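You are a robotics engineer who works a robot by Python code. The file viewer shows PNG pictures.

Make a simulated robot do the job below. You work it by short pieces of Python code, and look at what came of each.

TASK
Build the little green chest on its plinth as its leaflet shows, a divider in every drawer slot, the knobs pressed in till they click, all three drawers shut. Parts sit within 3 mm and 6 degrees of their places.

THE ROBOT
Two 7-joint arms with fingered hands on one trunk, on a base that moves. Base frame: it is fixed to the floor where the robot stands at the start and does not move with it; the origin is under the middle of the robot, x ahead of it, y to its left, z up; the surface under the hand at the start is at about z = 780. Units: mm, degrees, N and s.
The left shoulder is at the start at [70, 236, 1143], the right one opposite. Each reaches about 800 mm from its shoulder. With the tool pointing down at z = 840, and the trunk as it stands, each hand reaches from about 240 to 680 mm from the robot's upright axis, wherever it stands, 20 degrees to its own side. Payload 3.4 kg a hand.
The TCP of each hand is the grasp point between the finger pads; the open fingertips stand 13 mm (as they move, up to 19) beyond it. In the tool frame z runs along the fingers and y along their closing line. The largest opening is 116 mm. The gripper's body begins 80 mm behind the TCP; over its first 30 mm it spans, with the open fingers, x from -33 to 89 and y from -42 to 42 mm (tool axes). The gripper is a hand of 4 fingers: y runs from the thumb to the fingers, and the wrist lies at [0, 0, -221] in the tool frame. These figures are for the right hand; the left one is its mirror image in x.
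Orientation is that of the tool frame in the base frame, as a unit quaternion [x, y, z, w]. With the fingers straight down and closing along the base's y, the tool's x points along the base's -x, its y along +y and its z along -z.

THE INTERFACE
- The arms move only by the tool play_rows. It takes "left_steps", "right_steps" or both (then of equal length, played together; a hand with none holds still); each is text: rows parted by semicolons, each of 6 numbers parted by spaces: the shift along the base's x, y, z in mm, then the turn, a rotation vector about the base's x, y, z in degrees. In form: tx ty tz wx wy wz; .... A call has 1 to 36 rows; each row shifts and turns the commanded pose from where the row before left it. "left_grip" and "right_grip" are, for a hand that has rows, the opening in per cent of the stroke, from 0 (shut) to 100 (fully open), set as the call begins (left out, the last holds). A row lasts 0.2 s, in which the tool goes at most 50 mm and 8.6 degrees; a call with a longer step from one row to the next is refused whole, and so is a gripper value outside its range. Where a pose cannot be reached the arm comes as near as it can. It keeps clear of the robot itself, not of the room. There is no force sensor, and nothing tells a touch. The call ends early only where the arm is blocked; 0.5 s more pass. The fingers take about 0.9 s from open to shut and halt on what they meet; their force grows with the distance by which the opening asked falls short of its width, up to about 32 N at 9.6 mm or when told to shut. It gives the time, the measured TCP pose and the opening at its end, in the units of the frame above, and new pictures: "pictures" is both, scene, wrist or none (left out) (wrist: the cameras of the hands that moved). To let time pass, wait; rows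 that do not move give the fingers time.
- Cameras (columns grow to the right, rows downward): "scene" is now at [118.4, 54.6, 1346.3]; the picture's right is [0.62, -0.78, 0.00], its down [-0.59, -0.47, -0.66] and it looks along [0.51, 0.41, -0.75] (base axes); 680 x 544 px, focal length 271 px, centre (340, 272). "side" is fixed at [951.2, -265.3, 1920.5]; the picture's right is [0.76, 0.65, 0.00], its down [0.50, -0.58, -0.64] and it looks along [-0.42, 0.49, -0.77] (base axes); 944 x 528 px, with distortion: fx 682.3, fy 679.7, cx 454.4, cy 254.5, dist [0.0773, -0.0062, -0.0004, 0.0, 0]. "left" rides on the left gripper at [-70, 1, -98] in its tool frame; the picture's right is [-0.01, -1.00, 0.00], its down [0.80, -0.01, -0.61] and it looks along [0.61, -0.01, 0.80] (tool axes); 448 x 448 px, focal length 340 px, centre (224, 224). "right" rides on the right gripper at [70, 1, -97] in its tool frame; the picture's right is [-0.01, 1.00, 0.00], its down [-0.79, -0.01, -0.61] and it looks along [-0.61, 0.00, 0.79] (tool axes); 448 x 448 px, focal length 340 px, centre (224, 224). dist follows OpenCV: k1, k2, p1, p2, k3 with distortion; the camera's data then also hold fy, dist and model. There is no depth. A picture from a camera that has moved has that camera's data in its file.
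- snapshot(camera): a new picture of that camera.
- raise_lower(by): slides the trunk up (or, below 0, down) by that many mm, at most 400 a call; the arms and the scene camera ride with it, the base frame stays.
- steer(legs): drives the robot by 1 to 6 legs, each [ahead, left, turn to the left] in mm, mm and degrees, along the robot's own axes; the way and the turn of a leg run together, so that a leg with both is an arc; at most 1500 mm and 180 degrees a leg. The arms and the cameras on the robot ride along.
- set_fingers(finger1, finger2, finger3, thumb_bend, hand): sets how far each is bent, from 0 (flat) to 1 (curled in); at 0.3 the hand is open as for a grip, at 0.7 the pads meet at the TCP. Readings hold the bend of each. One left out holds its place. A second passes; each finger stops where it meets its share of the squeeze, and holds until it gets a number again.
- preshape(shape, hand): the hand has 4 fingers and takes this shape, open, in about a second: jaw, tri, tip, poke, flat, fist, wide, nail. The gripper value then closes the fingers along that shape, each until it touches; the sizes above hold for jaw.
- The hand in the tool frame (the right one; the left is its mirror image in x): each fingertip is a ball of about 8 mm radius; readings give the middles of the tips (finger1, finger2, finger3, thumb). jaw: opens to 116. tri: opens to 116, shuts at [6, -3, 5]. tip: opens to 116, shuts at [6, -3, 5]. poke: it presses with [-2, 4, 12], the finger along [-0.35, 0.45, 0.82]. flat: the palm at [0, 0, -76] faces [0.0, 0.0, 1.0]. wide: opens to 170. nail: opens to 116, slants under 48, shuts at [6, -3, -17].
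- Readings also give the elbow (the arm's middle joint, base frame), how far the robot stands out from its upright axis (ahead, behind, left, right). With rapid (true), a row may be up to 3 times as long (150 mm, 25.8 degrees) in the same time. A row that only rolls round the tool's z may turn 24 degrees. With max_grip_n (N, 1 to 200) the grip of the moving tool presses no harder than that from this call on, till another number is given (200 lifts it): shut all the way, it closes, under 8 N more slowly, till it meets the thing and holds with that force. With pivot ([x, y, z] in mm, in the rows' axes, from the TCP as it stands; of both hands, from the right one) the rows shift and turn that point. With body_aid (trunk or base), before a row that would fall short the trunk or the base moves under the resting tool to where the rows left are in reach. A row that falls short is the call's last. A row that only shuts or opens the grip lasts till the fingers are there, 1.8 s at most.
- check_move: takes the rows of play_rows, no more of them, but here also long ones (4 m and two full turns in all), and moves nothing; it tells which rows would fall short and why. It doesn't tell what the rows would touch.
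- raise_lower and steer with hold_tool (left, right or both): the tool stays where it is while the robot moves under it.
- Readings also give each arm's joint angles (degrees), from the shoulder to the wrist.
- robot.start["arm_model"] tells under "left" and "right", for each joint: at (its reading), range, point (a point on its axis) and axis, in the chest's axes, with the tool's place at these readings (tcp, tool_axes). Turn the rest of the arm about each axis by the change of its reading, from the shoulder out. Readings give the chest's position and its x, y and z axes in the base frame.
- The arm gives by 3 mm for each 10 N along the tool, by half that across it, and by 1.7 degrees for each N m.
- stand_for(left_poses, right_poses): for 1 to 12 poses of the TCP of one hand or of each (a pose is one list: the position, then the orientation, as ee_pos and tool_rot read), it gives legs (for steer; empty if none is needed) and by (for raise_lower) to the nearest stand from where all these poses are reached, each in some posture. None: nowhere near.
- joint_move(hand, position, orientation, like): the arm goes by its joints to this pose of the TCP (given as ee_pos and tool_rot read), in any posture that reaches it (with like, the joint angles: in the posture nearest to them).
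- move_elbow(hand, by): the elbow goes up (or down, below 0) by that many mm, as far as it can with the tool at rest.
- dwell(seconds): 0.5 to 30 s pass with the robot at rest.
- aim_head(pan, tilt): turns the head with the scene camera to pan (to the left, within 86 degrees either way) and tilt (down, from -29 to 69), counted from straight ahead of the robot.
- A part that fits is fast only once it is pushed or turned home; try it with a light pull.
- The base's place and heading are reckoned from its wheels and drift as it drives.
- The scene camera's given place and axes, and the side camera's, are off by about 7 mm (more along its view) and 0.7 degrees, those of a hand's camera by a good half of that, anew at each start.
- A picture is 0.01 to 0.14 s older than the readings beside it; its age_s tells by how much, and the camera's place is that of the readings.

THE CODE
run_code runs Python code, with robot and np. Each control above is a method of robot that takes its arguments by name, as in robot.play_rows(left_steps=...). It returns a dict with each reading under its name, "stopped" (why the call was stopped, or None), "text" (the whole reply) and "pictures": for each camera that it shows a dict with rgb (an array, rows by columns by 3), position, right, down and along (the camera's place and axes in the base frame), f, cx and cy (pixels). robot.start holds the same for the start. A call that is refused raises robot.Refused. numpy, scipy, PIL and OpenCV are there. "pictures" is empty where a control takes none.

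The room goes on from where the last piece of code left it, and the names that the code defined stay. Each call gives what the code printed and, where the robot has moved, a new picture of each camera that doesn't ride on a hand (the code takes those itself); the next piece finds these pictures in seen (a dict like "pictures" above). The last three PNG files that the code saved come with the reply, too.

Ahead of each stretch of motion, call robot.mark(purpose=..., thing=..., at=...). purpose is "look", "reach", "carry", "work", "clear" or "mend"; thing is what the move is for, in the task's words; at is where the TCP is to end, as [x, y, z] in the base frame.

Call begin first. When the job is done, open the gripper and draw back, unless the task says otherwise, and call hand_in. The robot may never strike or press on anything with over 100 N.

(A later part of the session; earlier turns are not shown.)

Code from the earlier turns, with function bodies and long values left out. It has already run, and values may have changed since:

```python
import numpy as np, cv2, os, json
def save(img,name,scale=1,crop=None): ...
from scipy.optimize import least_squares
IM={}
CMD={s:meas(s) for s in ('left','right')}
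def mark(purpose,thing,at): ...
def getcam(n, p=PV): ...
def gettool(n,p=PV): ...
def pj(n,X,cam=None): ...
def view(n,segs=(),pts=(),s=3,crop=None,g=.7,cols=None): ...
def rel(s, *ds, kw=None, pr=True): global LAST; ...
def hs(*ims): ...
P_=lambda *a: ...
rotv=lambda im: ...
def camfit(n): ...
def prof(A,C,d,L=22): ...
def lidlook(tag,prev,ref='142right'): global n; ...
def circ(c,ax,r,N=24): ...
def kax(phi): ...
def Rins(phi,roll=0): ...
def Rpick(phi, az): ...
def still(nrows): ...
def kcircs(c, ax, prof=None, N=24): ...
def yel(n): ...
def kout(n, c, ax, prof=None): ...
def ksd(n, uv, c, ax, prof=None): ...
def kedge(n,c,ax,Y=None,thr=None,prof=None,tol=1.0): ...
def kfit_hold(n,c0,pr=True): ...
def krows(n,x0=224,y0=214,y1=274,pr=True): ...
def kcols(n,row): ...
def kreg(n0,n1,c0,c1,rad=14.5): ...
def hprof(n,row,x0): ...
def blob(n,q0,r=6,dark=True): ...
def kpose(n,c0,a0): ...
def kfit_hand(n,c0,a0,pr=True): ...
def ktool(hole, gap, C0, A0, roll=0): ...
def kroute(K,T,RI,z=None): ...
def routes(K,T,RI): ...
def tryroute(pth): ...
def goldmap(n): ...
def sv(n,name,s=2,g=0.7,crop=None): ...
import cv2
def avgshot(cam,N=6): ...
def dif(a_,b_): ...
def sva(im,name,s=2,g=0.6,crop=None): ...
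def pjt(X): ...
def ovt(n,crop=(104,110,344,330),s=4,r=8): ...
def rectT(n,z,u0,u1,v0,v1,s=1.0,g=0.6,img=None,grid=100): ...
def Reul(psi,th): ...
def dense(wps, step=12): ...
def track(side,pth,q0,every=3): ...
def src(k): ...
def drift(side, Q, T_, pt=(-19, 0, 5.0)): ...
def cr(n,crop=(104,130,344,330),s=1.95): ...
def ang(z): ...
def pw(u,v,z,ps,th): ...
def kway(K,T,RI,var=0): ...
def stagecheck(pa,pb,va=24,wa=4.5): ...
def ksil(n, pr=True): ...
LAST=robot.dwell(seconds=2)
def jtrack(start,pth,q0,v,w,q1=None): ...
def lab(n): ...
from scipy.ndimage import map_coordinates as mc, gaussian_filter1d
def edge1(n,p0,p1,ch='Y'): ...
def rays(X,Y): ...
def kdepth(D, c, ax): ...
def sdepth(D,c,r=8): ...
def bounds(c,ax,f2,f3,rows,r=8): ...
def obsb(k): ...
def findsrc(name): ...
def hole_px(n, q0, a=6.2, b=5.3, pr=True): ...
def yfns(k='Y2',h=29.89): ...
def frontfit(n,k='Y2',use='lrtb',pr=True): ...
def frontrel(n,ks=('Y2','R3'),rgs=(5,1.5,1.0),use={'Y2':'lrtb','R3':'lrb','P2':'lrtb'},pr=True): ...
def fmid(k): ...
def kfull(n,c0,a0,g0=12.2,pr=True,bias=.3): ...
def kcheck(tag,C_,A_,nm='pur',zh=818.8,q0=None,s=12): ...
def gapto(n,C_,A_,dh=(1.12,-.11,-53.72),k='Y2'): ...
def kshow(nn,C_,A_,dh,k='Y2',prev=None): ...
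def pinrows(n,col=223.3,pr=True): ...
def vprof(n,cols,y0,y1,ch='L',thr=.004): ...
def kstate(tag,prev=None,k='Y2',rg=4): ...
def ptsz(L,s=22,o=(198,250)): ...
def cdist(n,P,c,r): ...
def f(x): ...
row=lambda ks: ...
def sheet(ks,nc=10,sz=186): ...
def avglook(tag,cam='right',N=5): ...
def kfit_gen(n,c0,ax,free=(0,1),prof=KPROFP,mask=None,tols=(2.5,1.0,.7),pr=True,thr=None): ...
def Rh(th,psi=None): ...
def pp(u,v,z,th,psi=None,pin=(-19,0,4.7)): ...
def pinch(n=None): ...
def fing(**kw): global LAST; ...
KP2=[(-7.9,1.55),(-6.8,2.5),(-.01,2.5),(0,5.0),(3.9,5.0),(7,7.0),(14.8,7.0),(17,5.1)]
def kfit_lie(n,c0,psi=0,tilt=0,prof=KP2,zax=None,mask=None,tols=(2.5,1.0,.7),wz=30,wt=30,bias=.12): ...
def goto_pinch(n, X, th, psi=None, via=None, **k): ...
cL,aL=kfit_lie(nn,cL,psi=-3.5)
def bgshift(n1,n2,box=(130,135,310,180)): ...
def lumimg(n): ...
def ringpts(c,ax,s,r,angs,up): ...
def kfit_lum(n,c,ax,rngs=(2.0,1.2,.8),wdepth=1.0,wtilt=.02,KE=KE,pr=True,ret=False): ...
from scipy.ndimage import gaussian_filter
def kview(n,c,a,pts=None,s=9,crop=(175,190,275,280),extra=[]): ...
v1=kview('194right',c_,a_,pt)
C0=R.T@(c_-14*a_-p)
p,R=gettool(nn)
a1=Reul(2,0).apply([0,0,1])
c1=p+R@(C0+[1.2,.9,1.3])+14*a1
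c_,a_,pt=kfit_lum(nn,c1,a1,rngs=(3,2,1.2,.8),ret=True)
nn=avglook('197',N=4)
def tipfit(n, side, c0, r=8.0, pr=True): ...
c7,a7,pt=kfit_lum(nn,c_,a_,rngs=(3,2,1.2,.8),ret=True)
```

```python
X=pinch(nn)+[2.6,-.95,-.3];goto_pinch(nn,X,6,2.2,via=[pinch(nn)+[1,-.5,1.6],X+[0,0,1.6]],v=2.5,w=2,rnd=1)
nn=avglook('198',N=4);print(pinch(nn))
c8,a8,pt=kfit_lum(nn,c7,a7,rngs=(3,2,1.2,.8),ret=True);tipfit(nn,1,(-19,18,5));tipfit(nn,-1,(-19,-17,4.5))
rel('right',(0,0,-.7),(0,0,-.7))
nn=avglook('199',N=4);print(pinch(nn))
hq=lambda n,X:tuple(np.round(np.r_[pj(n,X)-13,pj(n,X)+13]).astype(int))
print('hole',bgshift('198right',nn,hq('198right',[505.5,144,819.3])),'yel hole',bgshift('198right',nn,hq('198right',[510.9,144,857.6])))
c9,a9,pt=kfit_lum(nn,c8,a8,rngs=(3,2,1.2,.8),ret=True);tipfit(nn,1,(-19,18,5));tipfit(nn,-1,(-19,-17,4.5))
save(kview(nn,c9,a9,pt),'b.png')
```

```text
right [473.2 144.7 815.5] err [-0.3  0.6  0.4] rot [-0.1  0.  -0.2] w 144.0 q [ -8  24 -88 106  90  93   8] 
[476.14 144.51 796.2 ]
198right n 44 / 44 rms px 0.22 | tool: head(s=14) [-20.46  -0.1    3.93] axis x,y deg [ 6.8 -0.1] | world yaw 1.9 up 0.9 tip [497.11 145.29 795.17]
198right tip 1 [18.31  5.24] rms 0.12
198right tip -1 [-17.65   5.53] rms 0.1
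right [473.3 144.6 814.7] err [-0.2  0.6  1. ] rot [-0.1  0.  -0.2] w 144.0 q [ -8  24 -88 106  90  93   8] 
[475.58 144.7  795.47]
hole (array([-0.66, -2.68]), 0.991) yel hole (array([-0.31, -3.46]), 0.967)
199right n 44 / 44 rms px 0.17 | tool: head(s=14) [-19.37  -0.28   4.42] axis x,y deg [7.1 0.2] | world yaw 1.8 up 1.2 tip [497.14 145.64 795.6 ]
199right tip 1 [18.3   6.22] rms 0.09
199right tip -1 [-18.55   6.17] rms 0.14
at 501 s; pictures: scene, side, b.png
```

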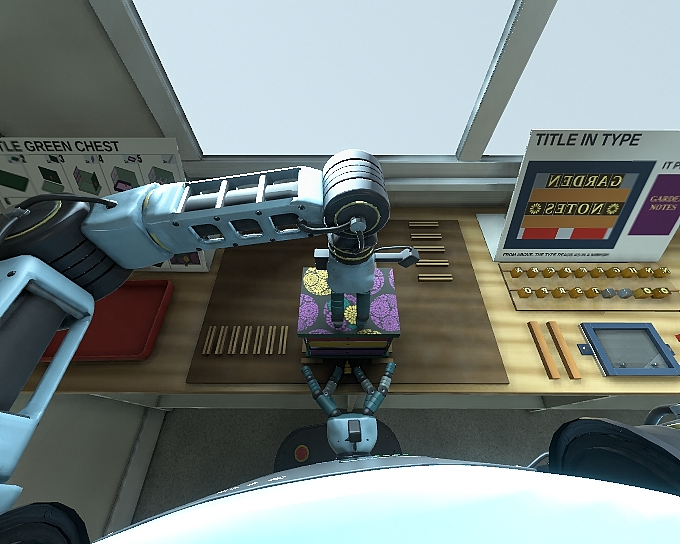

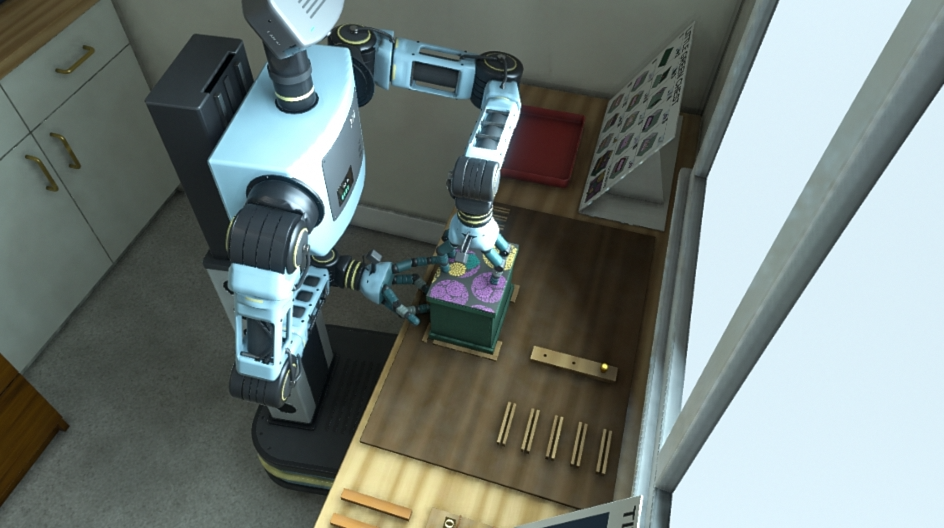

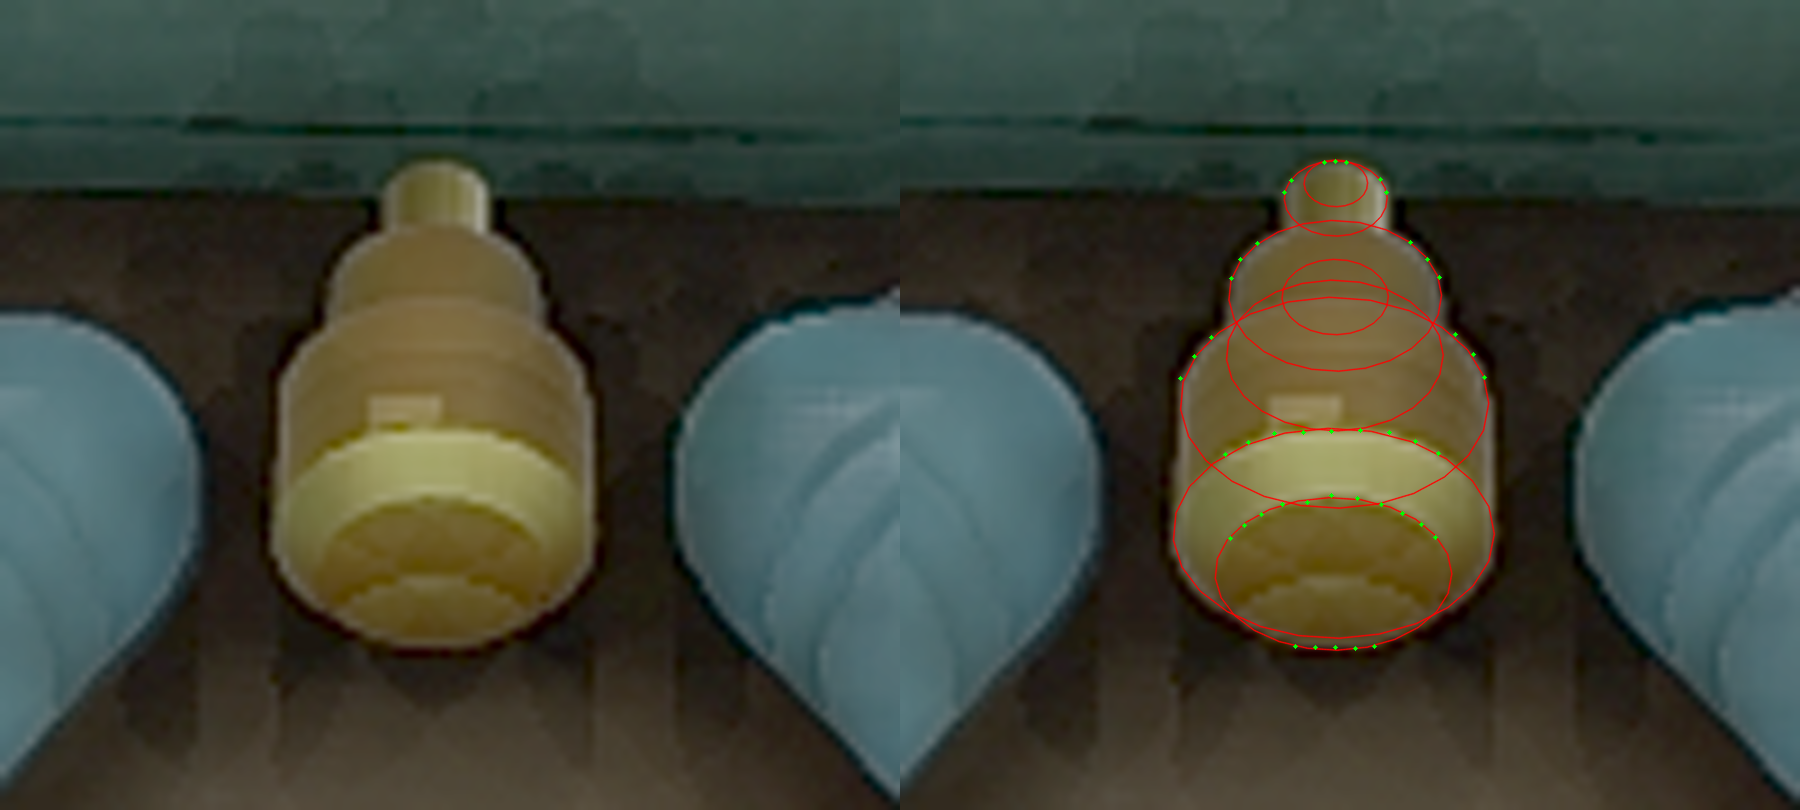

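```python
rel('right',(0,0,-.75),(0,0,-.75))
nn=avglook('200',N=4);print(pinch(nn))
print('hole',bgshift('199right',nn,hq('199right',[505.5,144,819.3])),'yel hole',bgshift('199right',nn,hq('199right',[510.9,144,857.6])))
c10,a10,pt=kfit_lum(nn,c9,a9,rngs=(3,2,1.2,.8),ret=True);tipfit(nn,1,(-19,18,5));tipfit(nn,-1,(-19,-17,4.5))
kfit_lum(nn,c10,a10,rngs=(1.2,.8),wdepth=.01);kfit_lum('199right',c9,a9,rngs=(1.2,.8),wdepth=.01);kfit_lum('194right',cL,Reul(-4,0).apply([0,0,1]),rngs=(1.2,.8),wdepth=.01)
save(hs(view('199right',s=4,crop=(110,170,335,340),g=.5),view(nn,s=4,crop=(110,170,335,340),g=.5)),'b.png')
```

```text
right [473.2 144.5 814.3] err [-0.3  0.4  2.1] rot [-0.1 -0.  -0.3] w 144.0 q [ -8  24 -88 106  90  93   8] 
[475.7  144.61 795.03]
hole (array([ 0.67, -0.36]), 0.992) yel hole (array([ 0.33, -1.34]), 0.992)
200right n 44 / 44 rms px 0.18 | tool: head(s=14) [-18.9   -0.03   3.79] axis x,y deg [7.1 0.1] | world yaw 1.9 up 1.2 tip [496.69 145.33 795.7 ]
200right tip 1 [19.24  5.64] rms 0.09
200right tip -1 [-18.04   5.5 ] rms 0.11
200right n 44 / 44 rms px 0.18 | tool: head(s=14) [-18.77  -0.03   3.63] axis x,y deg [7.  0.1] | world yaw 1.9 up 1.2 tip [496.54 145.33 795.83]
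199right n 44 / 44 rms px 0.17 | tool: head(s=14) [-19.28  -0.27   4.32] axis x,y deg [7.1 0.2] | world yaw 1.8 up 1.2 tip [497.05 145.64 795.68]
194right n 44 / 44 rms px 0.21 | tool: head(s=14) [-20.63  -0.17   4.19] axis x,y deg [ 6.7 -0.5] | world yaw -3.8 up 0.8 tip [497.77 144.24 795.21]
at 506 s; pictures: scene, side, b.png
```

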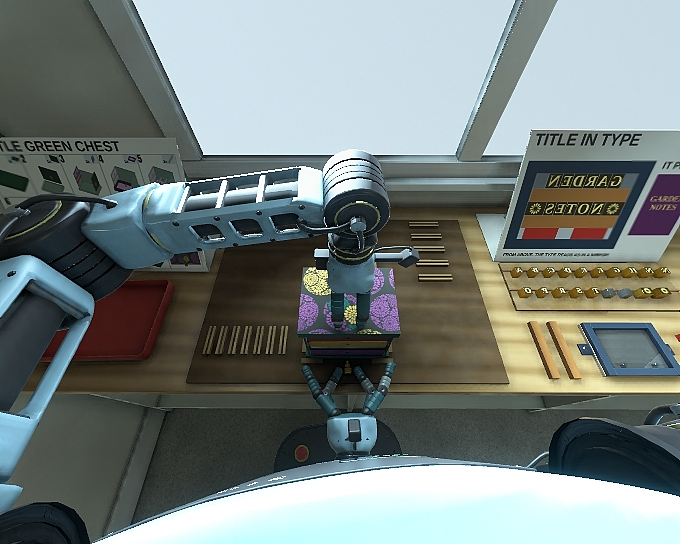

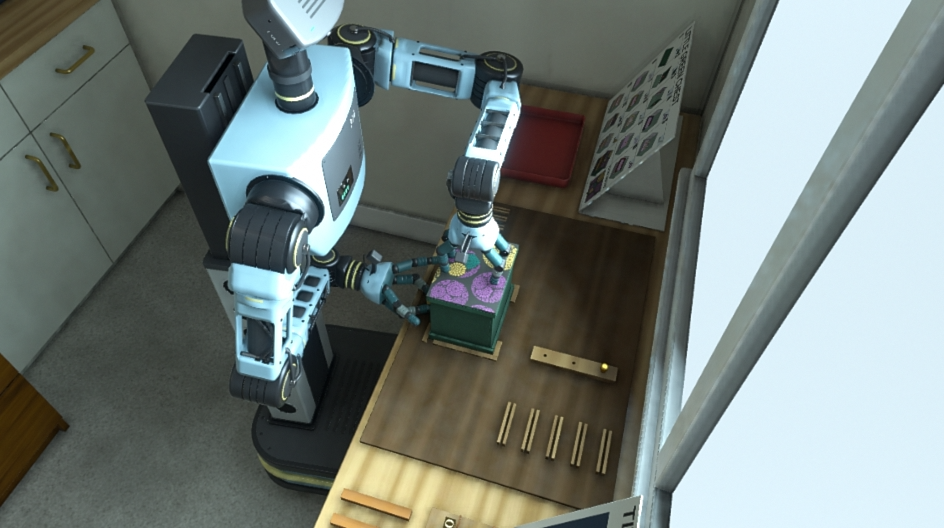

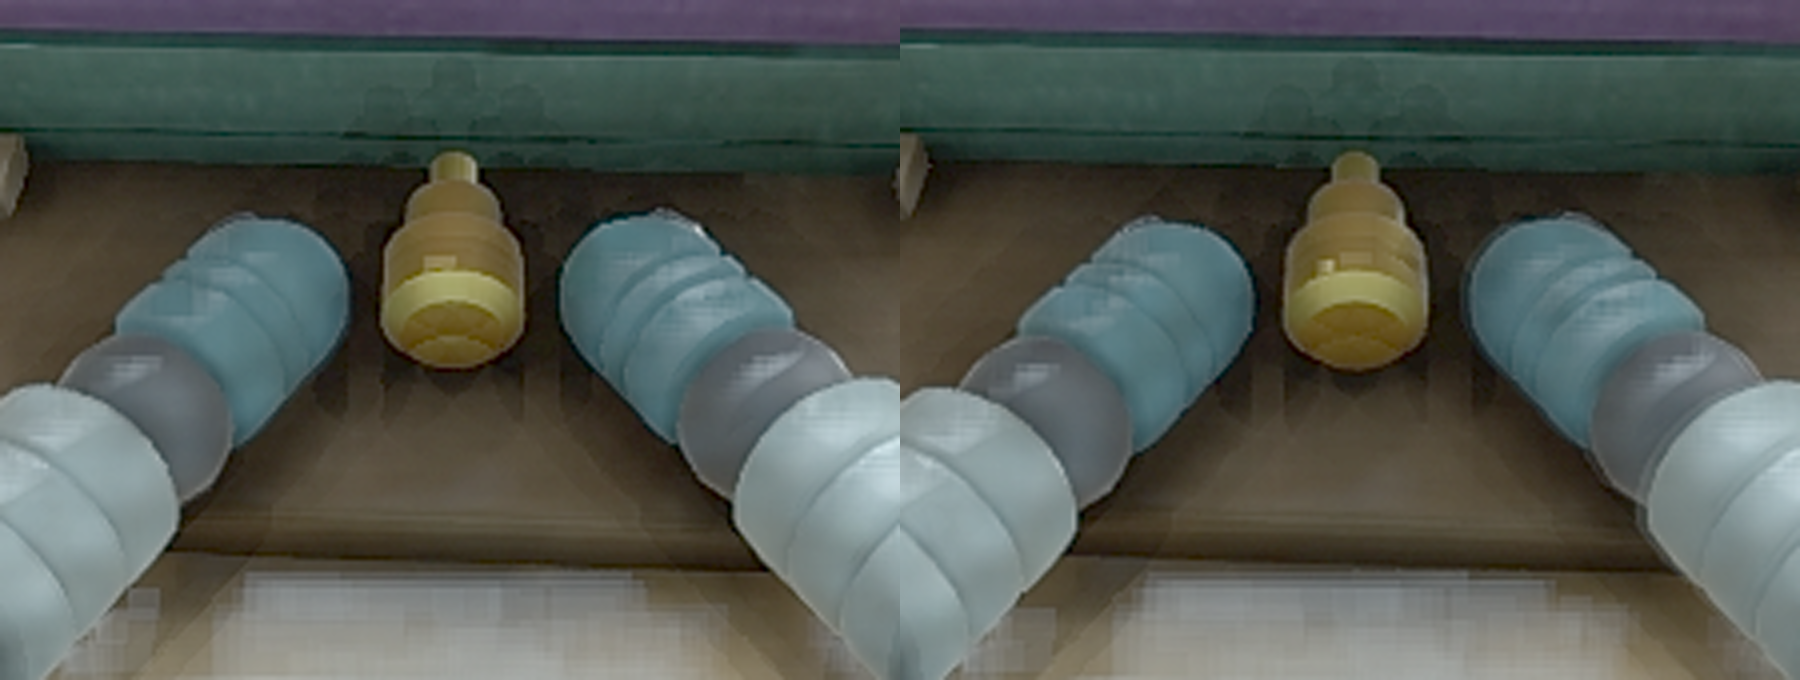

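```python
mark('reach','knob',CMD['right'][0]+[0,0,1.6])
rel('right',(0,0,.8),(0,0,.8))
fing(finger2=.705,finger3=.705)
nn=avglook('201',N=2);nn=avglook('201',N=4);print(pinch(nn))
print('hole',bgshift('199right',nn,hq('199right',[505.5,144,819.3])),'yel hole',bgshift('199right',nn,hq('199right',[510.9,144,857.6])))
c11,a11,pt=kfit_lum(nn,c10,a10,rngs=(3,2,1.2,.8),ret=True,wdepth=.1);tipfit(nn,1,(-19,13,5.5));tipfit(nn,-1,(-19,-13,5.5))
save(kview(nn,c11,a11,pt),'b.png')
```

```text
right [474.2 144.3 813.7] err [ 0.8  0.2 -0.1] rot [ 0.  -0.  -0.4] w 144.0 q [ -8  23 -88 106  90  93   8] 
144.0 [0.15, 0.63, 0.63, 0.15] [[19.3, 79.6, -2.0], [-18.6, 18.3, 6.0], [-19.3, -16.4, 5.8], [17.7, -80.6, -2.1]] None
[476.92 144.52 794.2 ]
hole (array([1.32, 0.13]), 0.985) yel hole (array([ 1.11, -0.78]), 0.975)
201right n 42 / 44 rms px 0.19 | tool: head(s=14) [-18.89   0.2    3.37] axis x,y deg [6.7 0.2] | world yaw 1.7 up 0.9 tip [497.5  144.92 794.79]
201right tip 1 [15.04  9.07] rms 0.67
201right tip -1 [-14.5   6.1] rms 0.88
at 509 s; pictures: scene, side, b.png
```

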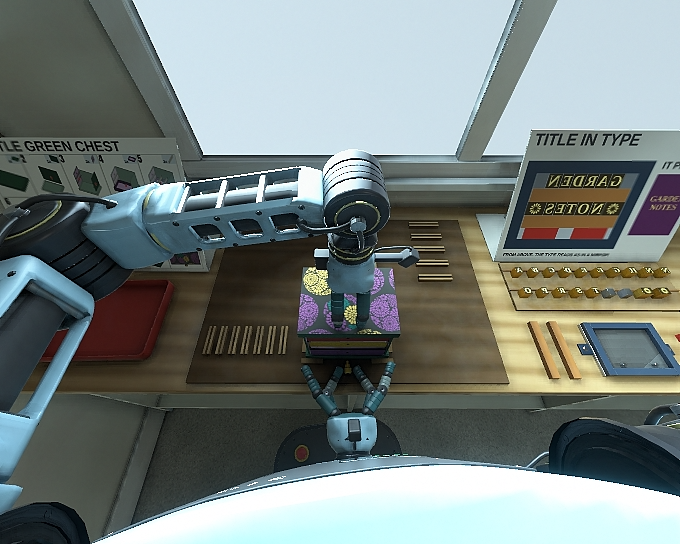

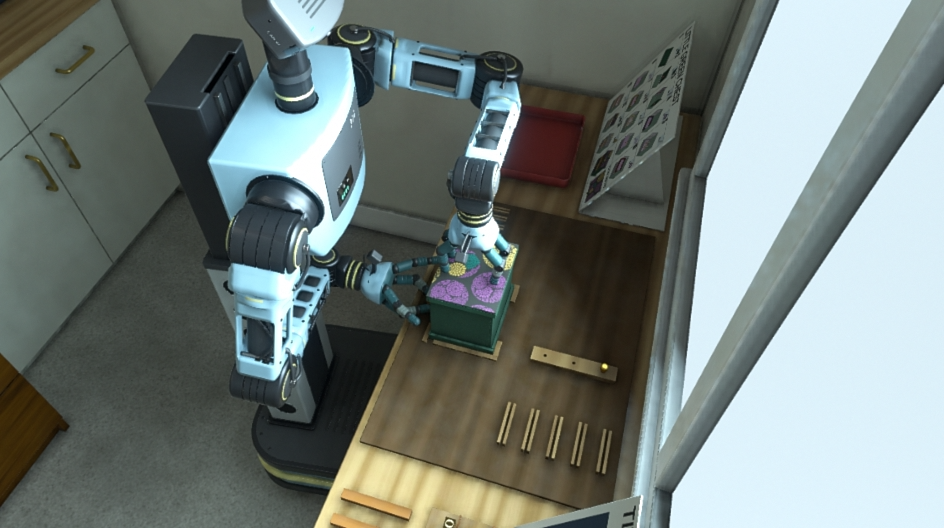

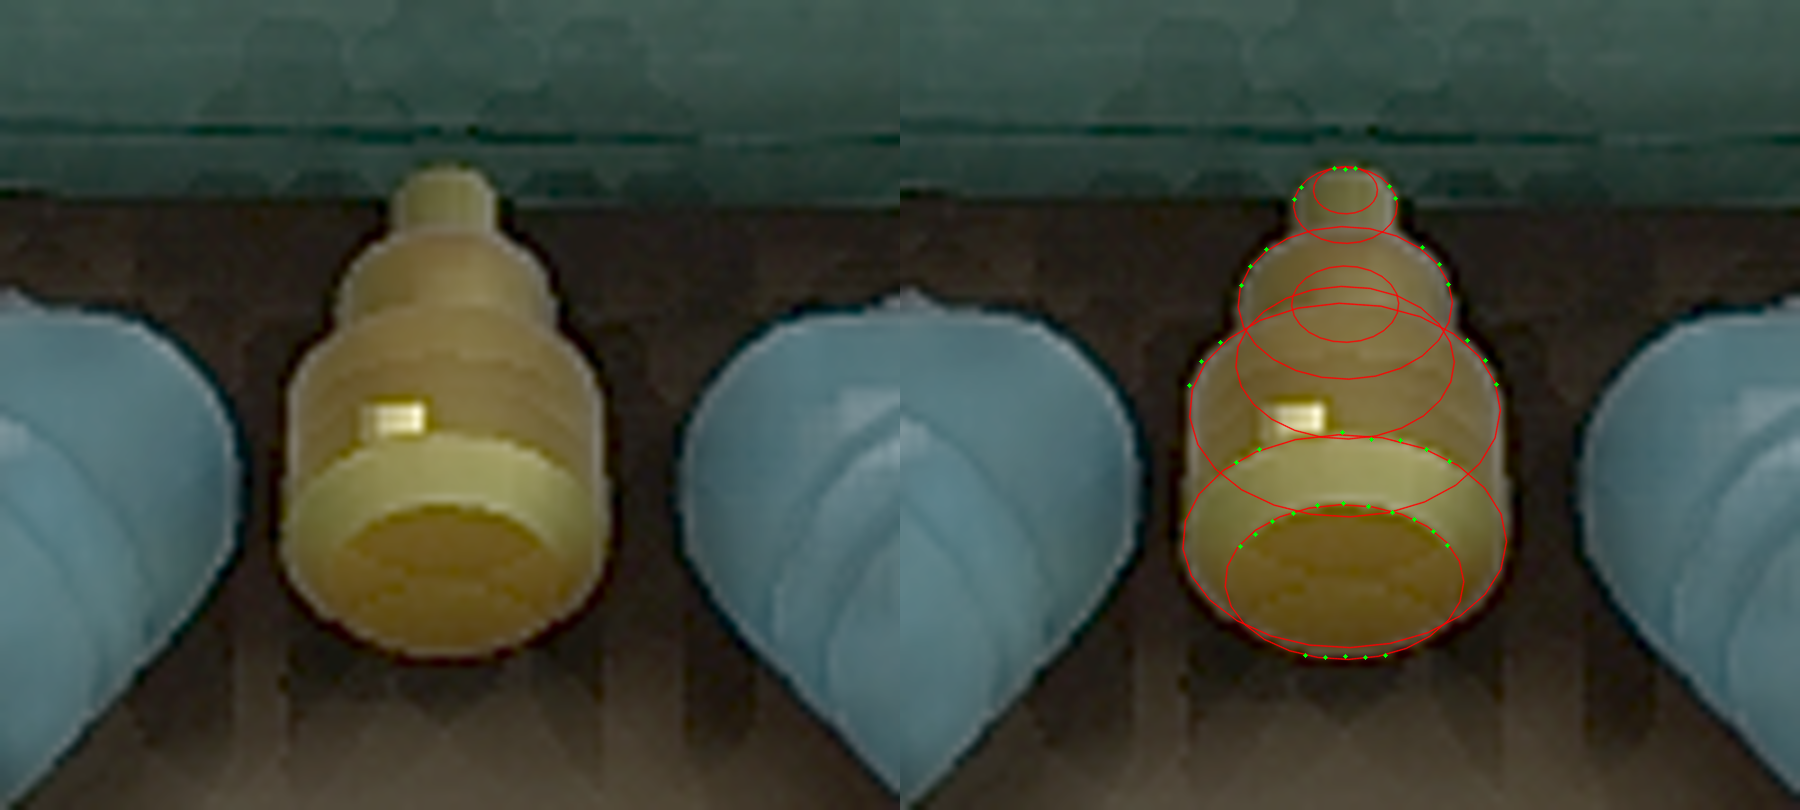

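```python
rel('right',(-.4,0,.7),(-.5,0,.7))
fing(finger2=.705,finger3=.705)
nn=avglook('202',N=2);nn=avglook('202',N=4);print(pinch(nn))
print('hole',bgshift('201right',nn,hq('201right',[505.5,144,819.3])),'yel hole',bgshift('201right',nn,hq('201right',[510.9,144,857.6])))
c12,a12,pt=kfit_lum(nn,c11,a11,rngs=(3,2,1.2,.8),ret=True,wdepth=.1);tipfit(nn,1,(-19,13,5.5));tipfit(nn,-1,(-19,-13,5.5))
save(kview(nn,c12,a12,pt),'b.png')
```

```text
right [472.1 144.9 814.3] err [-0.5  0.8 -0.9] rot [-0.1 -0.  -0.3] w 144.0 q [ -7  24 -89 106  90  94   8] 
144.0 [0.15, 0.65, 0.67, 0.15] [[19.3, 79.6, -2.0], [-18.7, 13.6, 7.0], [-19.3, -11.9, 5.7], [17.7, -80.6, -2.1]] None
[474.52 145.41 794.85]
hole (array([-0.8,  0.5]), 0.99) yel hole (array([-0.53,  1.79]), 0.981)
202right n 34 / 44 rms px 0.28 | tool: head(s=14) [-16.37   1.8    1.61] axis x,y deg [ 9.7 -4.2] | world yaw 6.1 up 3.8 tip [493.51 145.84 799.25]
202right tip 1 [15.    8.65] rms 0.54
202right tip -1 [-12.34   7.28] rms 0.63
at 516 s; pictures: scene, side, b.png
```

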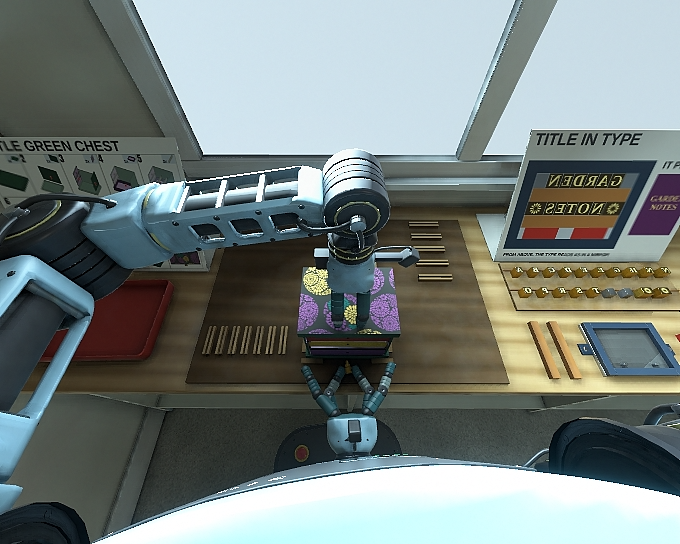

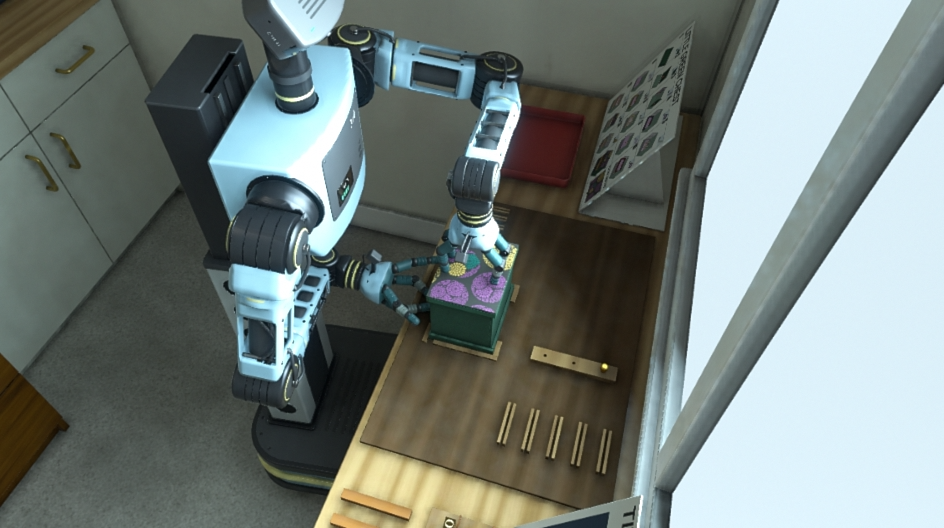

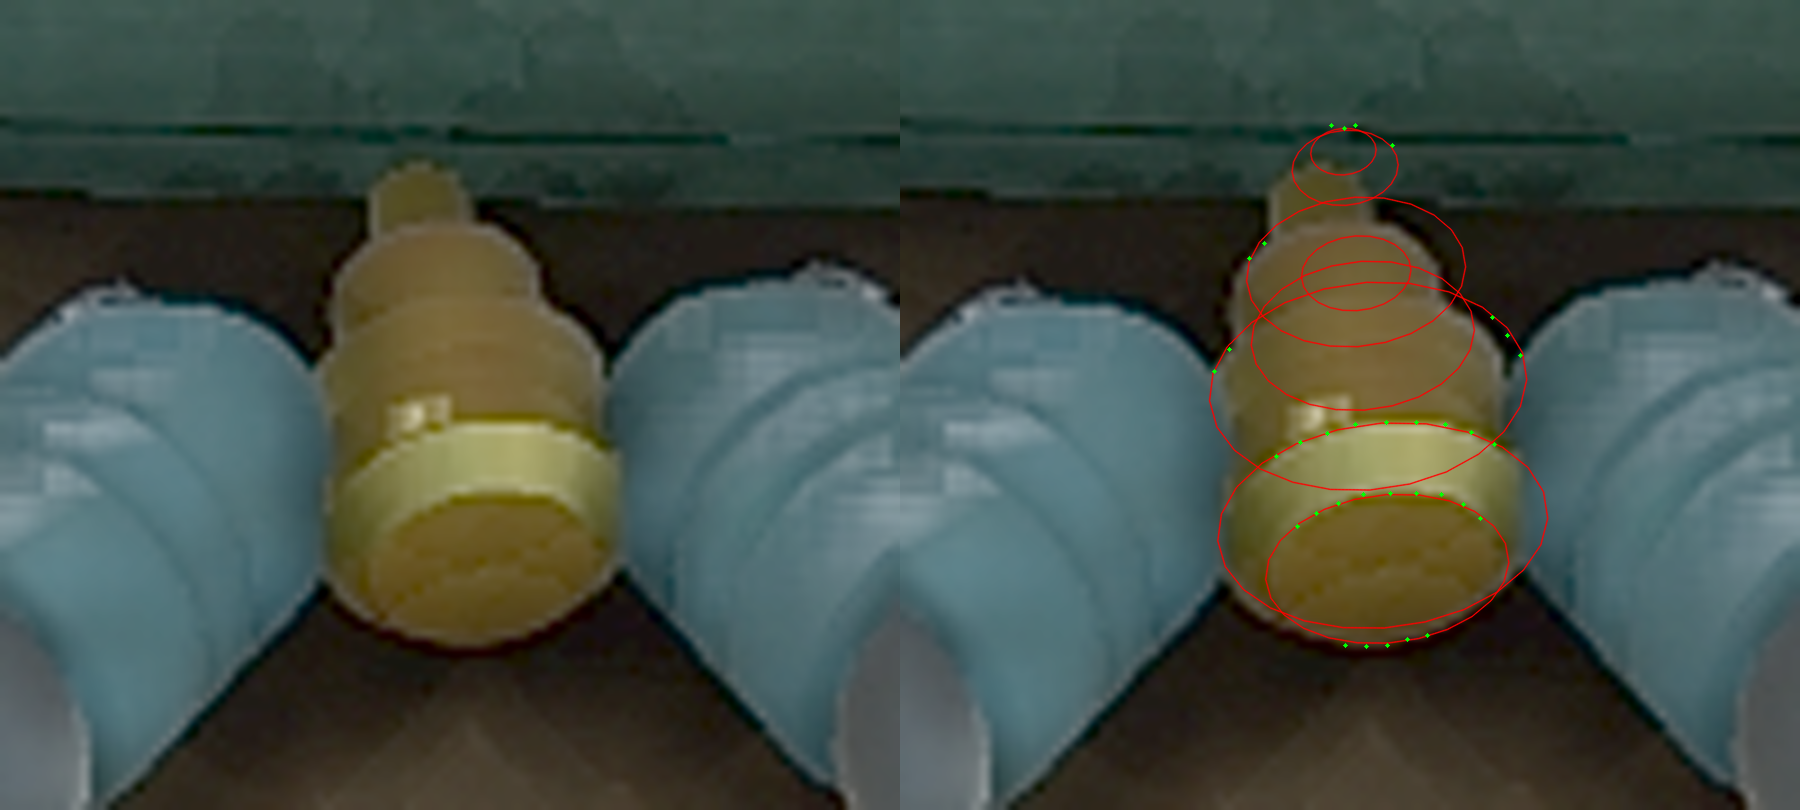

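```python
def kinit(n,tip_px,end_px,chead):
    # start from the pixel of the pin's top end and of the top of the end face
    p,R=gettool(n);C,A_=chead
    def f(x):
        a_=np.array([np.sin(np.radians(x[2])),np.sin(np.radians(x[3])),0]);a_[2]=np.sqrt(1-a_@a_);c_=p+R@(np.array([C[0],x[0],x[1]])+14*a_);a_=R@a_
        return np.r_[pj(n,ringpts(c_,a_,-7.9,1.55,np.array([0.]),R[:,0]))[0]-tip_px,pj(n,ringpts(c_,a_,17,5.1,np.array([0.]),R[:,0]))[0]-end_px]
    x=least_squares(f,[C[1],C[2],A_[0],A_[1]]).x;a_=np.array([np.sin(np.radians(x[2])),np.sin(np.radians(x[3])),0]);a_[2]=np.sqrt(1-a_@a_)
    return p+R@(np.array([C[0],x[0],x[1]])+14*a_),R@a_
px9=lambda x,y:np.array([175+x/9-.5,190+y/9-.5])
c0,a0=kinit(nn,px9(418,161),px9(483,493),((-19.2,1,4),(7,-6)))
KE=[(-6.8,2.5,np.array([-80,-60,60,80.]),0),(-7.9,1.55,np.array([-20,0,20.]),0),(0,5,np.array([-75,-60,-45,45,60,75.]),0),(7,7,np.array([-58,-48,48,58.]),0),
    (14.8,7,np.arange(-40,41,10.),1),(17,5.1,np.arange(-60,61,12.),-1),(17,5.1,np.array([150,160,170,180,190,200,210.]),0)]
c12,a12,pt=kfit_lum(nn,c0,a0,rngs=(1.2,.8,.8),ret=True,wdepth=.1,KE=KE);save(kview(nn,c12,a12,pt),'b.png')
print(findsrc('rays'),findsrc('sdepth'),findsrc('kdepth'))
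```

```text
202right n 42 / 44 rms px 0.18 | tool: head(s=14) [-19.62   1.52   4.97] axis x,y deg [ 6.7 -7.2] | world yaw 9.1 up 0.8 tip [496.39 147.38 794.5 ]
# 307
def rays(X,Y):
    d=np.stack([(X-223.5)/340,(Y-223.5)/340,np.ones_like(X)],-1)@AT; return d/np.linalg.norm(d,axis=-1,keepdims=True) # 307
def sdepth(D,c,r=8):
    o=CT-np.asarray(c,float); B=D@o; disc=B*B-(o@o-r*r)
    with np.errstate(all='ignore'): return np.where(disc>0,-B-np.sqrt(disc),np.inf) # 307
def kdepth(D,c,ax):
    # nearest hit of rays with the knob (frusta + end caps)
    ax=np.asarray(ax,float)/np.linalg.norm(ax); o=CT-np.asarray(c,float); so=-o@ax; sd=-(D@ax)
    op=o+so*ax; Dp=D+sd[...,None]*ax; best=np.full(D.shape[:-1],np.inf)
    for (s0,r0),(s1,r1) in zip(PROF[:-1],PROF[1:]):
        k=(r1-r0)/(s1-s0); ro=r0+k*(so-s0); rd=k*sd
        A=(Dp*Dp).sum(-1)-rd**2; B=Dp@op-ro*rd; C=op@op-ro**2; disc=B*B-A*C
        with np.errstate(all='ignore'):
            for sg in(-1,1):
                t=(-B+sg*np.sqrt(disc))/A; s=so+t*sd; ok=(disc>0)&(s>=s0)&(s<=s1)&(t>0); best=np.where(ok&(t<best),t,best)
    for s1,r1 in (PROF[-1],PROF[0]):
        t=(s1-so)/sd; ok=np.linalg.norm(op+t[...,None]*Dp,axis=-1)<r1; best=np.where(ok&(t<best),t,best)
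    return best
at 516 s; pictures: b.png
```

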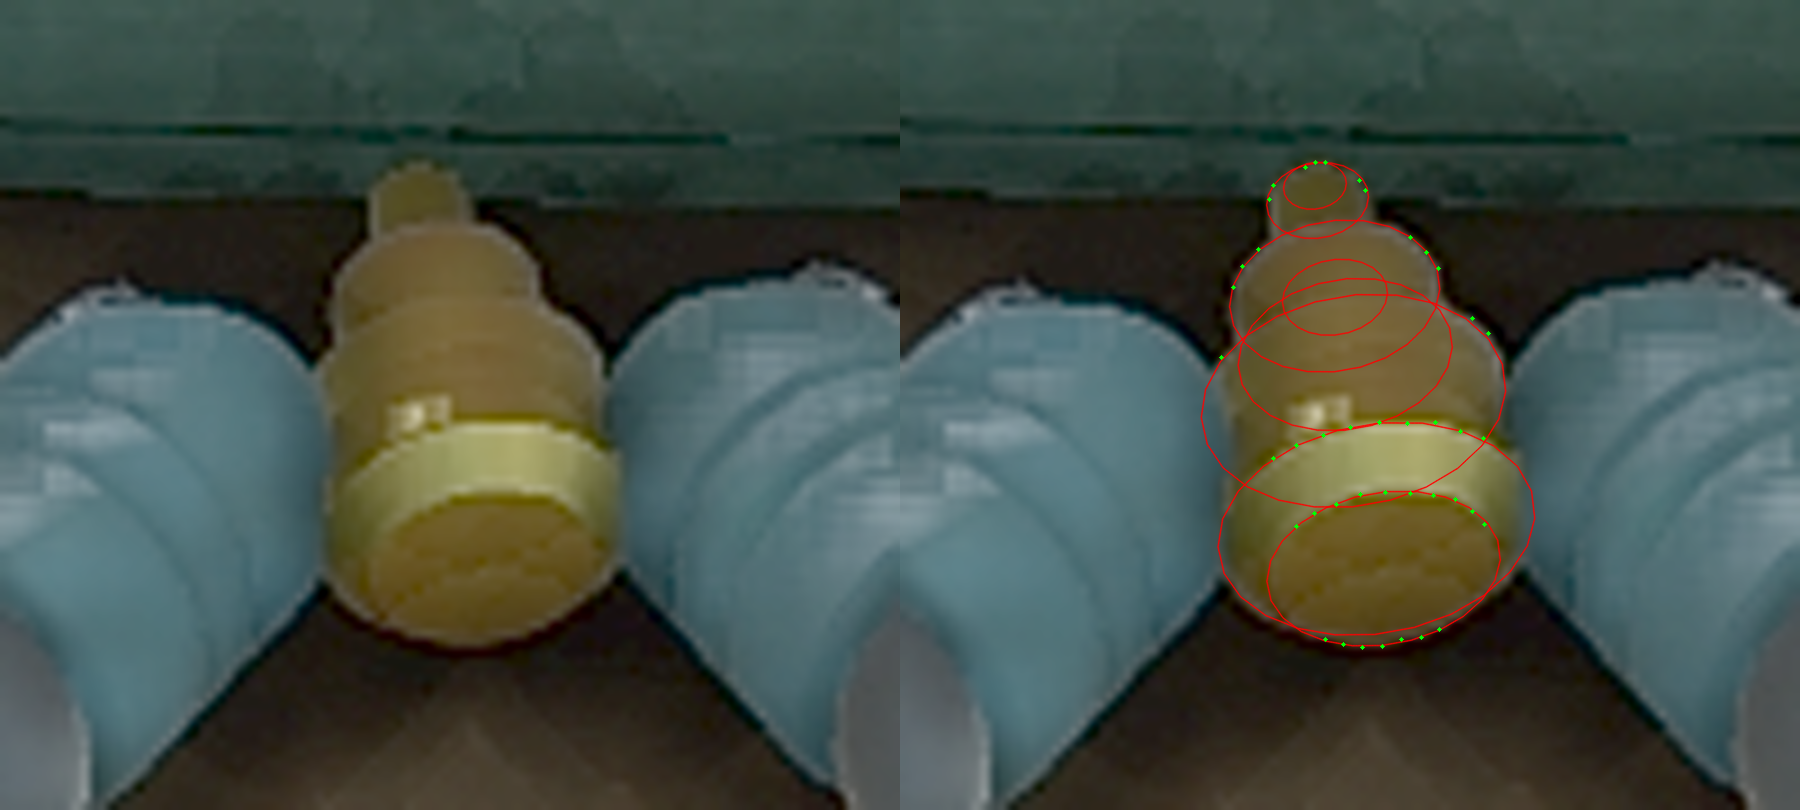

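```python
mark('carry','knob',CMD['right'][0]+[0,0,3.5])
rel('right',(0,0,1.5),(0,0,2))
nn=avglook('203',N=3);print(pinch(nn),LAST['right_fingertips'])
def krefit(n,prev,c,a,**k):
    p,R=gettool(prev);C,A_=R.T@(c-p),R.T@a;p,R=gettool(n)
    return kfit_lum(n,p+R@C,R@A_,**{**dict(rngs=(2,1.2,.8),ret=True,wdepth=.1,KE=KE),**k})
c13,a13,pt=krefit(nn,'202right',c12,a12);v1=kview(nn,c13,a13,pt)
rel('right',(0,0,0),(0,0,0),(0,0,0),kw=dict(max_grip_n=32))
nn=avglook('204',N=3);print(pinch(nn),LAST['right_fingertips'])
c14,a14,pt=krefit(nn,'203right',c13,a13);save(np.vstack([v1,kview(nn,c14,a14,pt)]),'b.png')
```

```text
right [472.3 143.7 819.5] err [-0.2 -0.4  0.8] rot [-0.1  0.  -0.2] w 144.0 q [ -7  24 -89 107  90  94   7] 
[475.02 144.07 799.96] [[19.3, 79.6, -2.0], [-18.7, 13.6, 7.0], [-19.3, -11.9, 5.7], [17.7, -80.6, -2.1]]
203right n 41 / 44 rms px 0.17 | tool: head(s=14) [-19.38   1.49   4.67] axis x,y deg [ 5.9 -7.3] | world yaw 9.1 up 0.1 tip [496.63 146.03 799.63]
right [472.  143.7 819.2] err [-0.6 -0.4  0.5] rot [-0.1  0.  -0.2] w 144.0 q [ -7  24 -89 107  90  94   7] 
[474.84 144.05 799.81] [[19.3, 79.6, -2.0], [-18.7, 13.6, 7.0], [-19.3, -11.9, 5.7], [17.7, -80.6, -2.1]]
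204right n 41 / 44 rms px 0.17 | tool: head(s=14) [-19.38   1.48   4.67] axis x,y deg [ 5.9 -7.3] | world yaw 9.0 up 0.1 tip [496.45 146.   799.49]
at 518 s; pictures: scene, side, b.png
```

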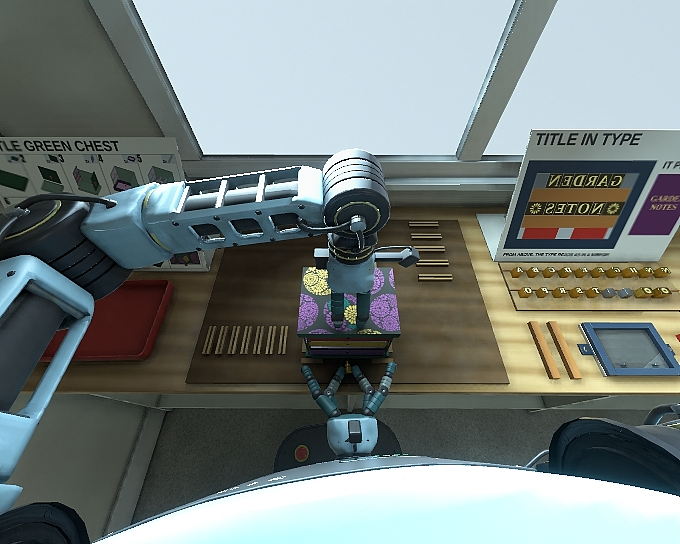

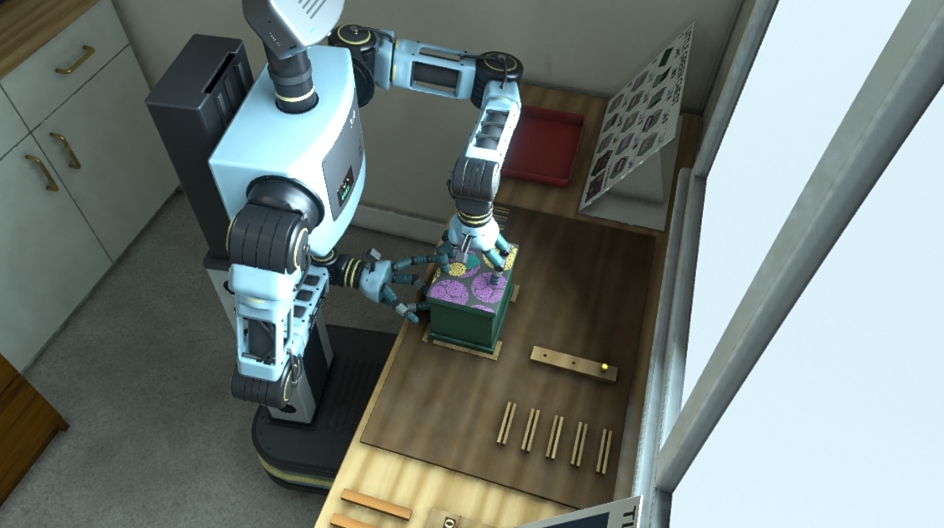

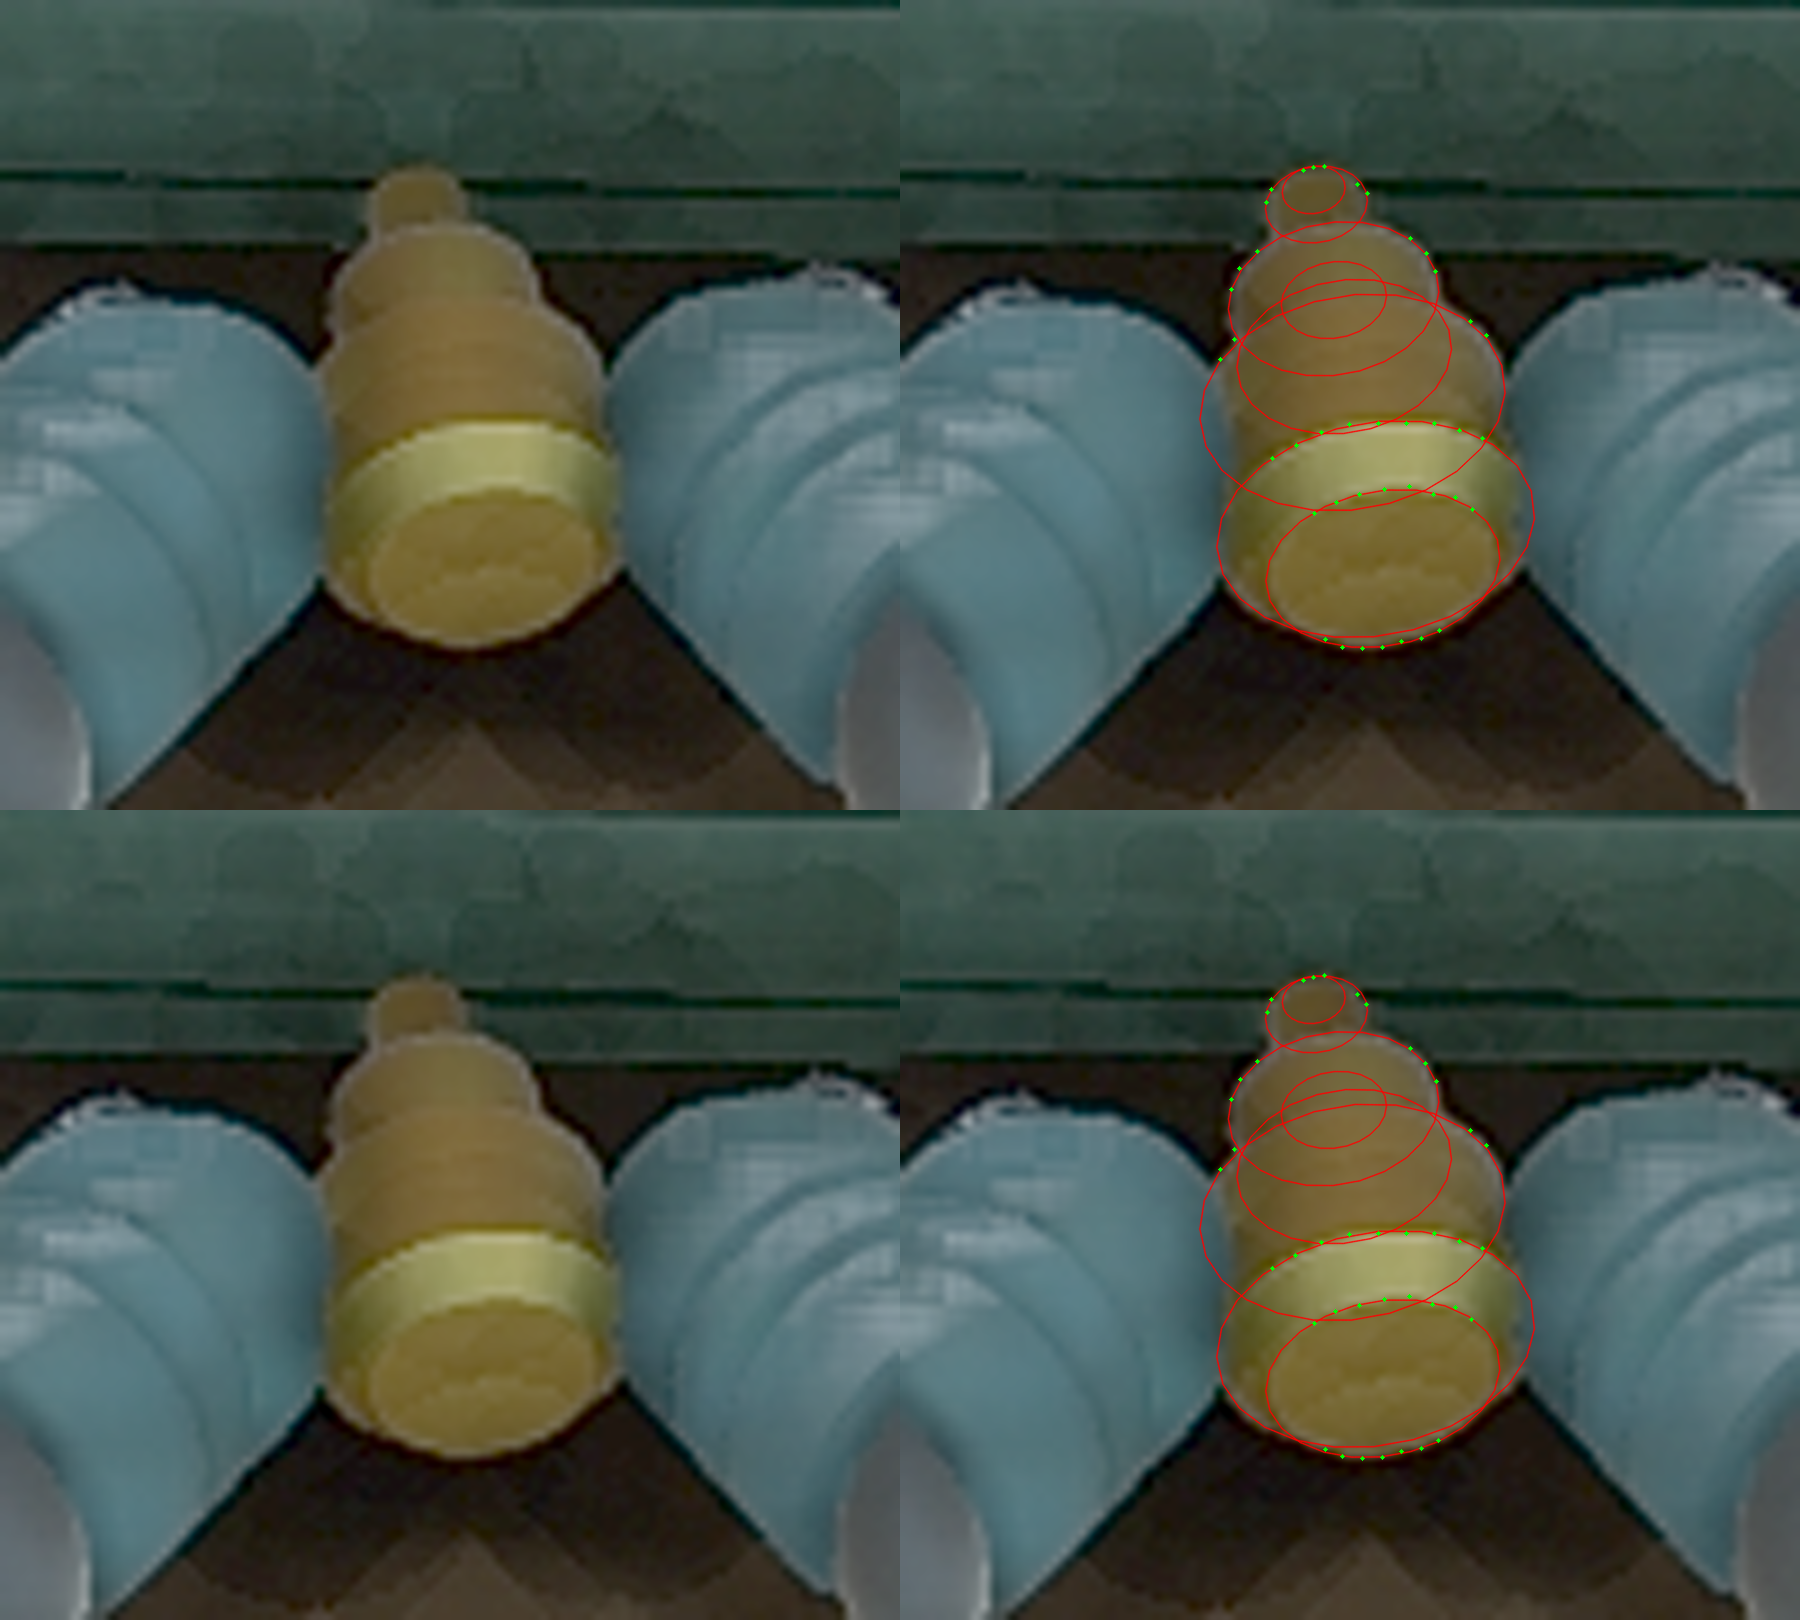

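```python
fing(finger1=.03,finger2=.705,finger3=.705,thumb_bend=.03)
nn=avglook('205',N=2);nn=avglook('205',N=3);print(pinch(nn),LAST['right_fingertips'])
c15,a15,pt=krefit(nn,'204right',c14,a14,rngs=(3,2,1.2,.8));save(np.vstack([kview('204right',c14,a14),kview(nn,c15,a15,pt)]),'b.png')
```

```text
163.7 [0.03, 0.64, 0.7, 0.0] [[19.1, 89.1, -9.1], [-18.8, 16.5, 6.8], [-18.9, -7.4, 4.9], [18.4, -88.7, -9.1]] None
[474.89 144.03 799.81] [[19.1, 89.1, -9.1], [-18.8, 16.5, 6.8], [-18.9, -7.4, 4.9], [18.4, -88.7, -9.1]]
205right n 17 / 44 rms px 0.25 | tool: head(s=14) [-13.1    1.    -1.47] axis x,y deg [-1.6 -4.3] | world yaw 6.1 up -7.4 tip [490.98 145.17 803.49]
at 523 s; pictures: scene, side, b.png
```

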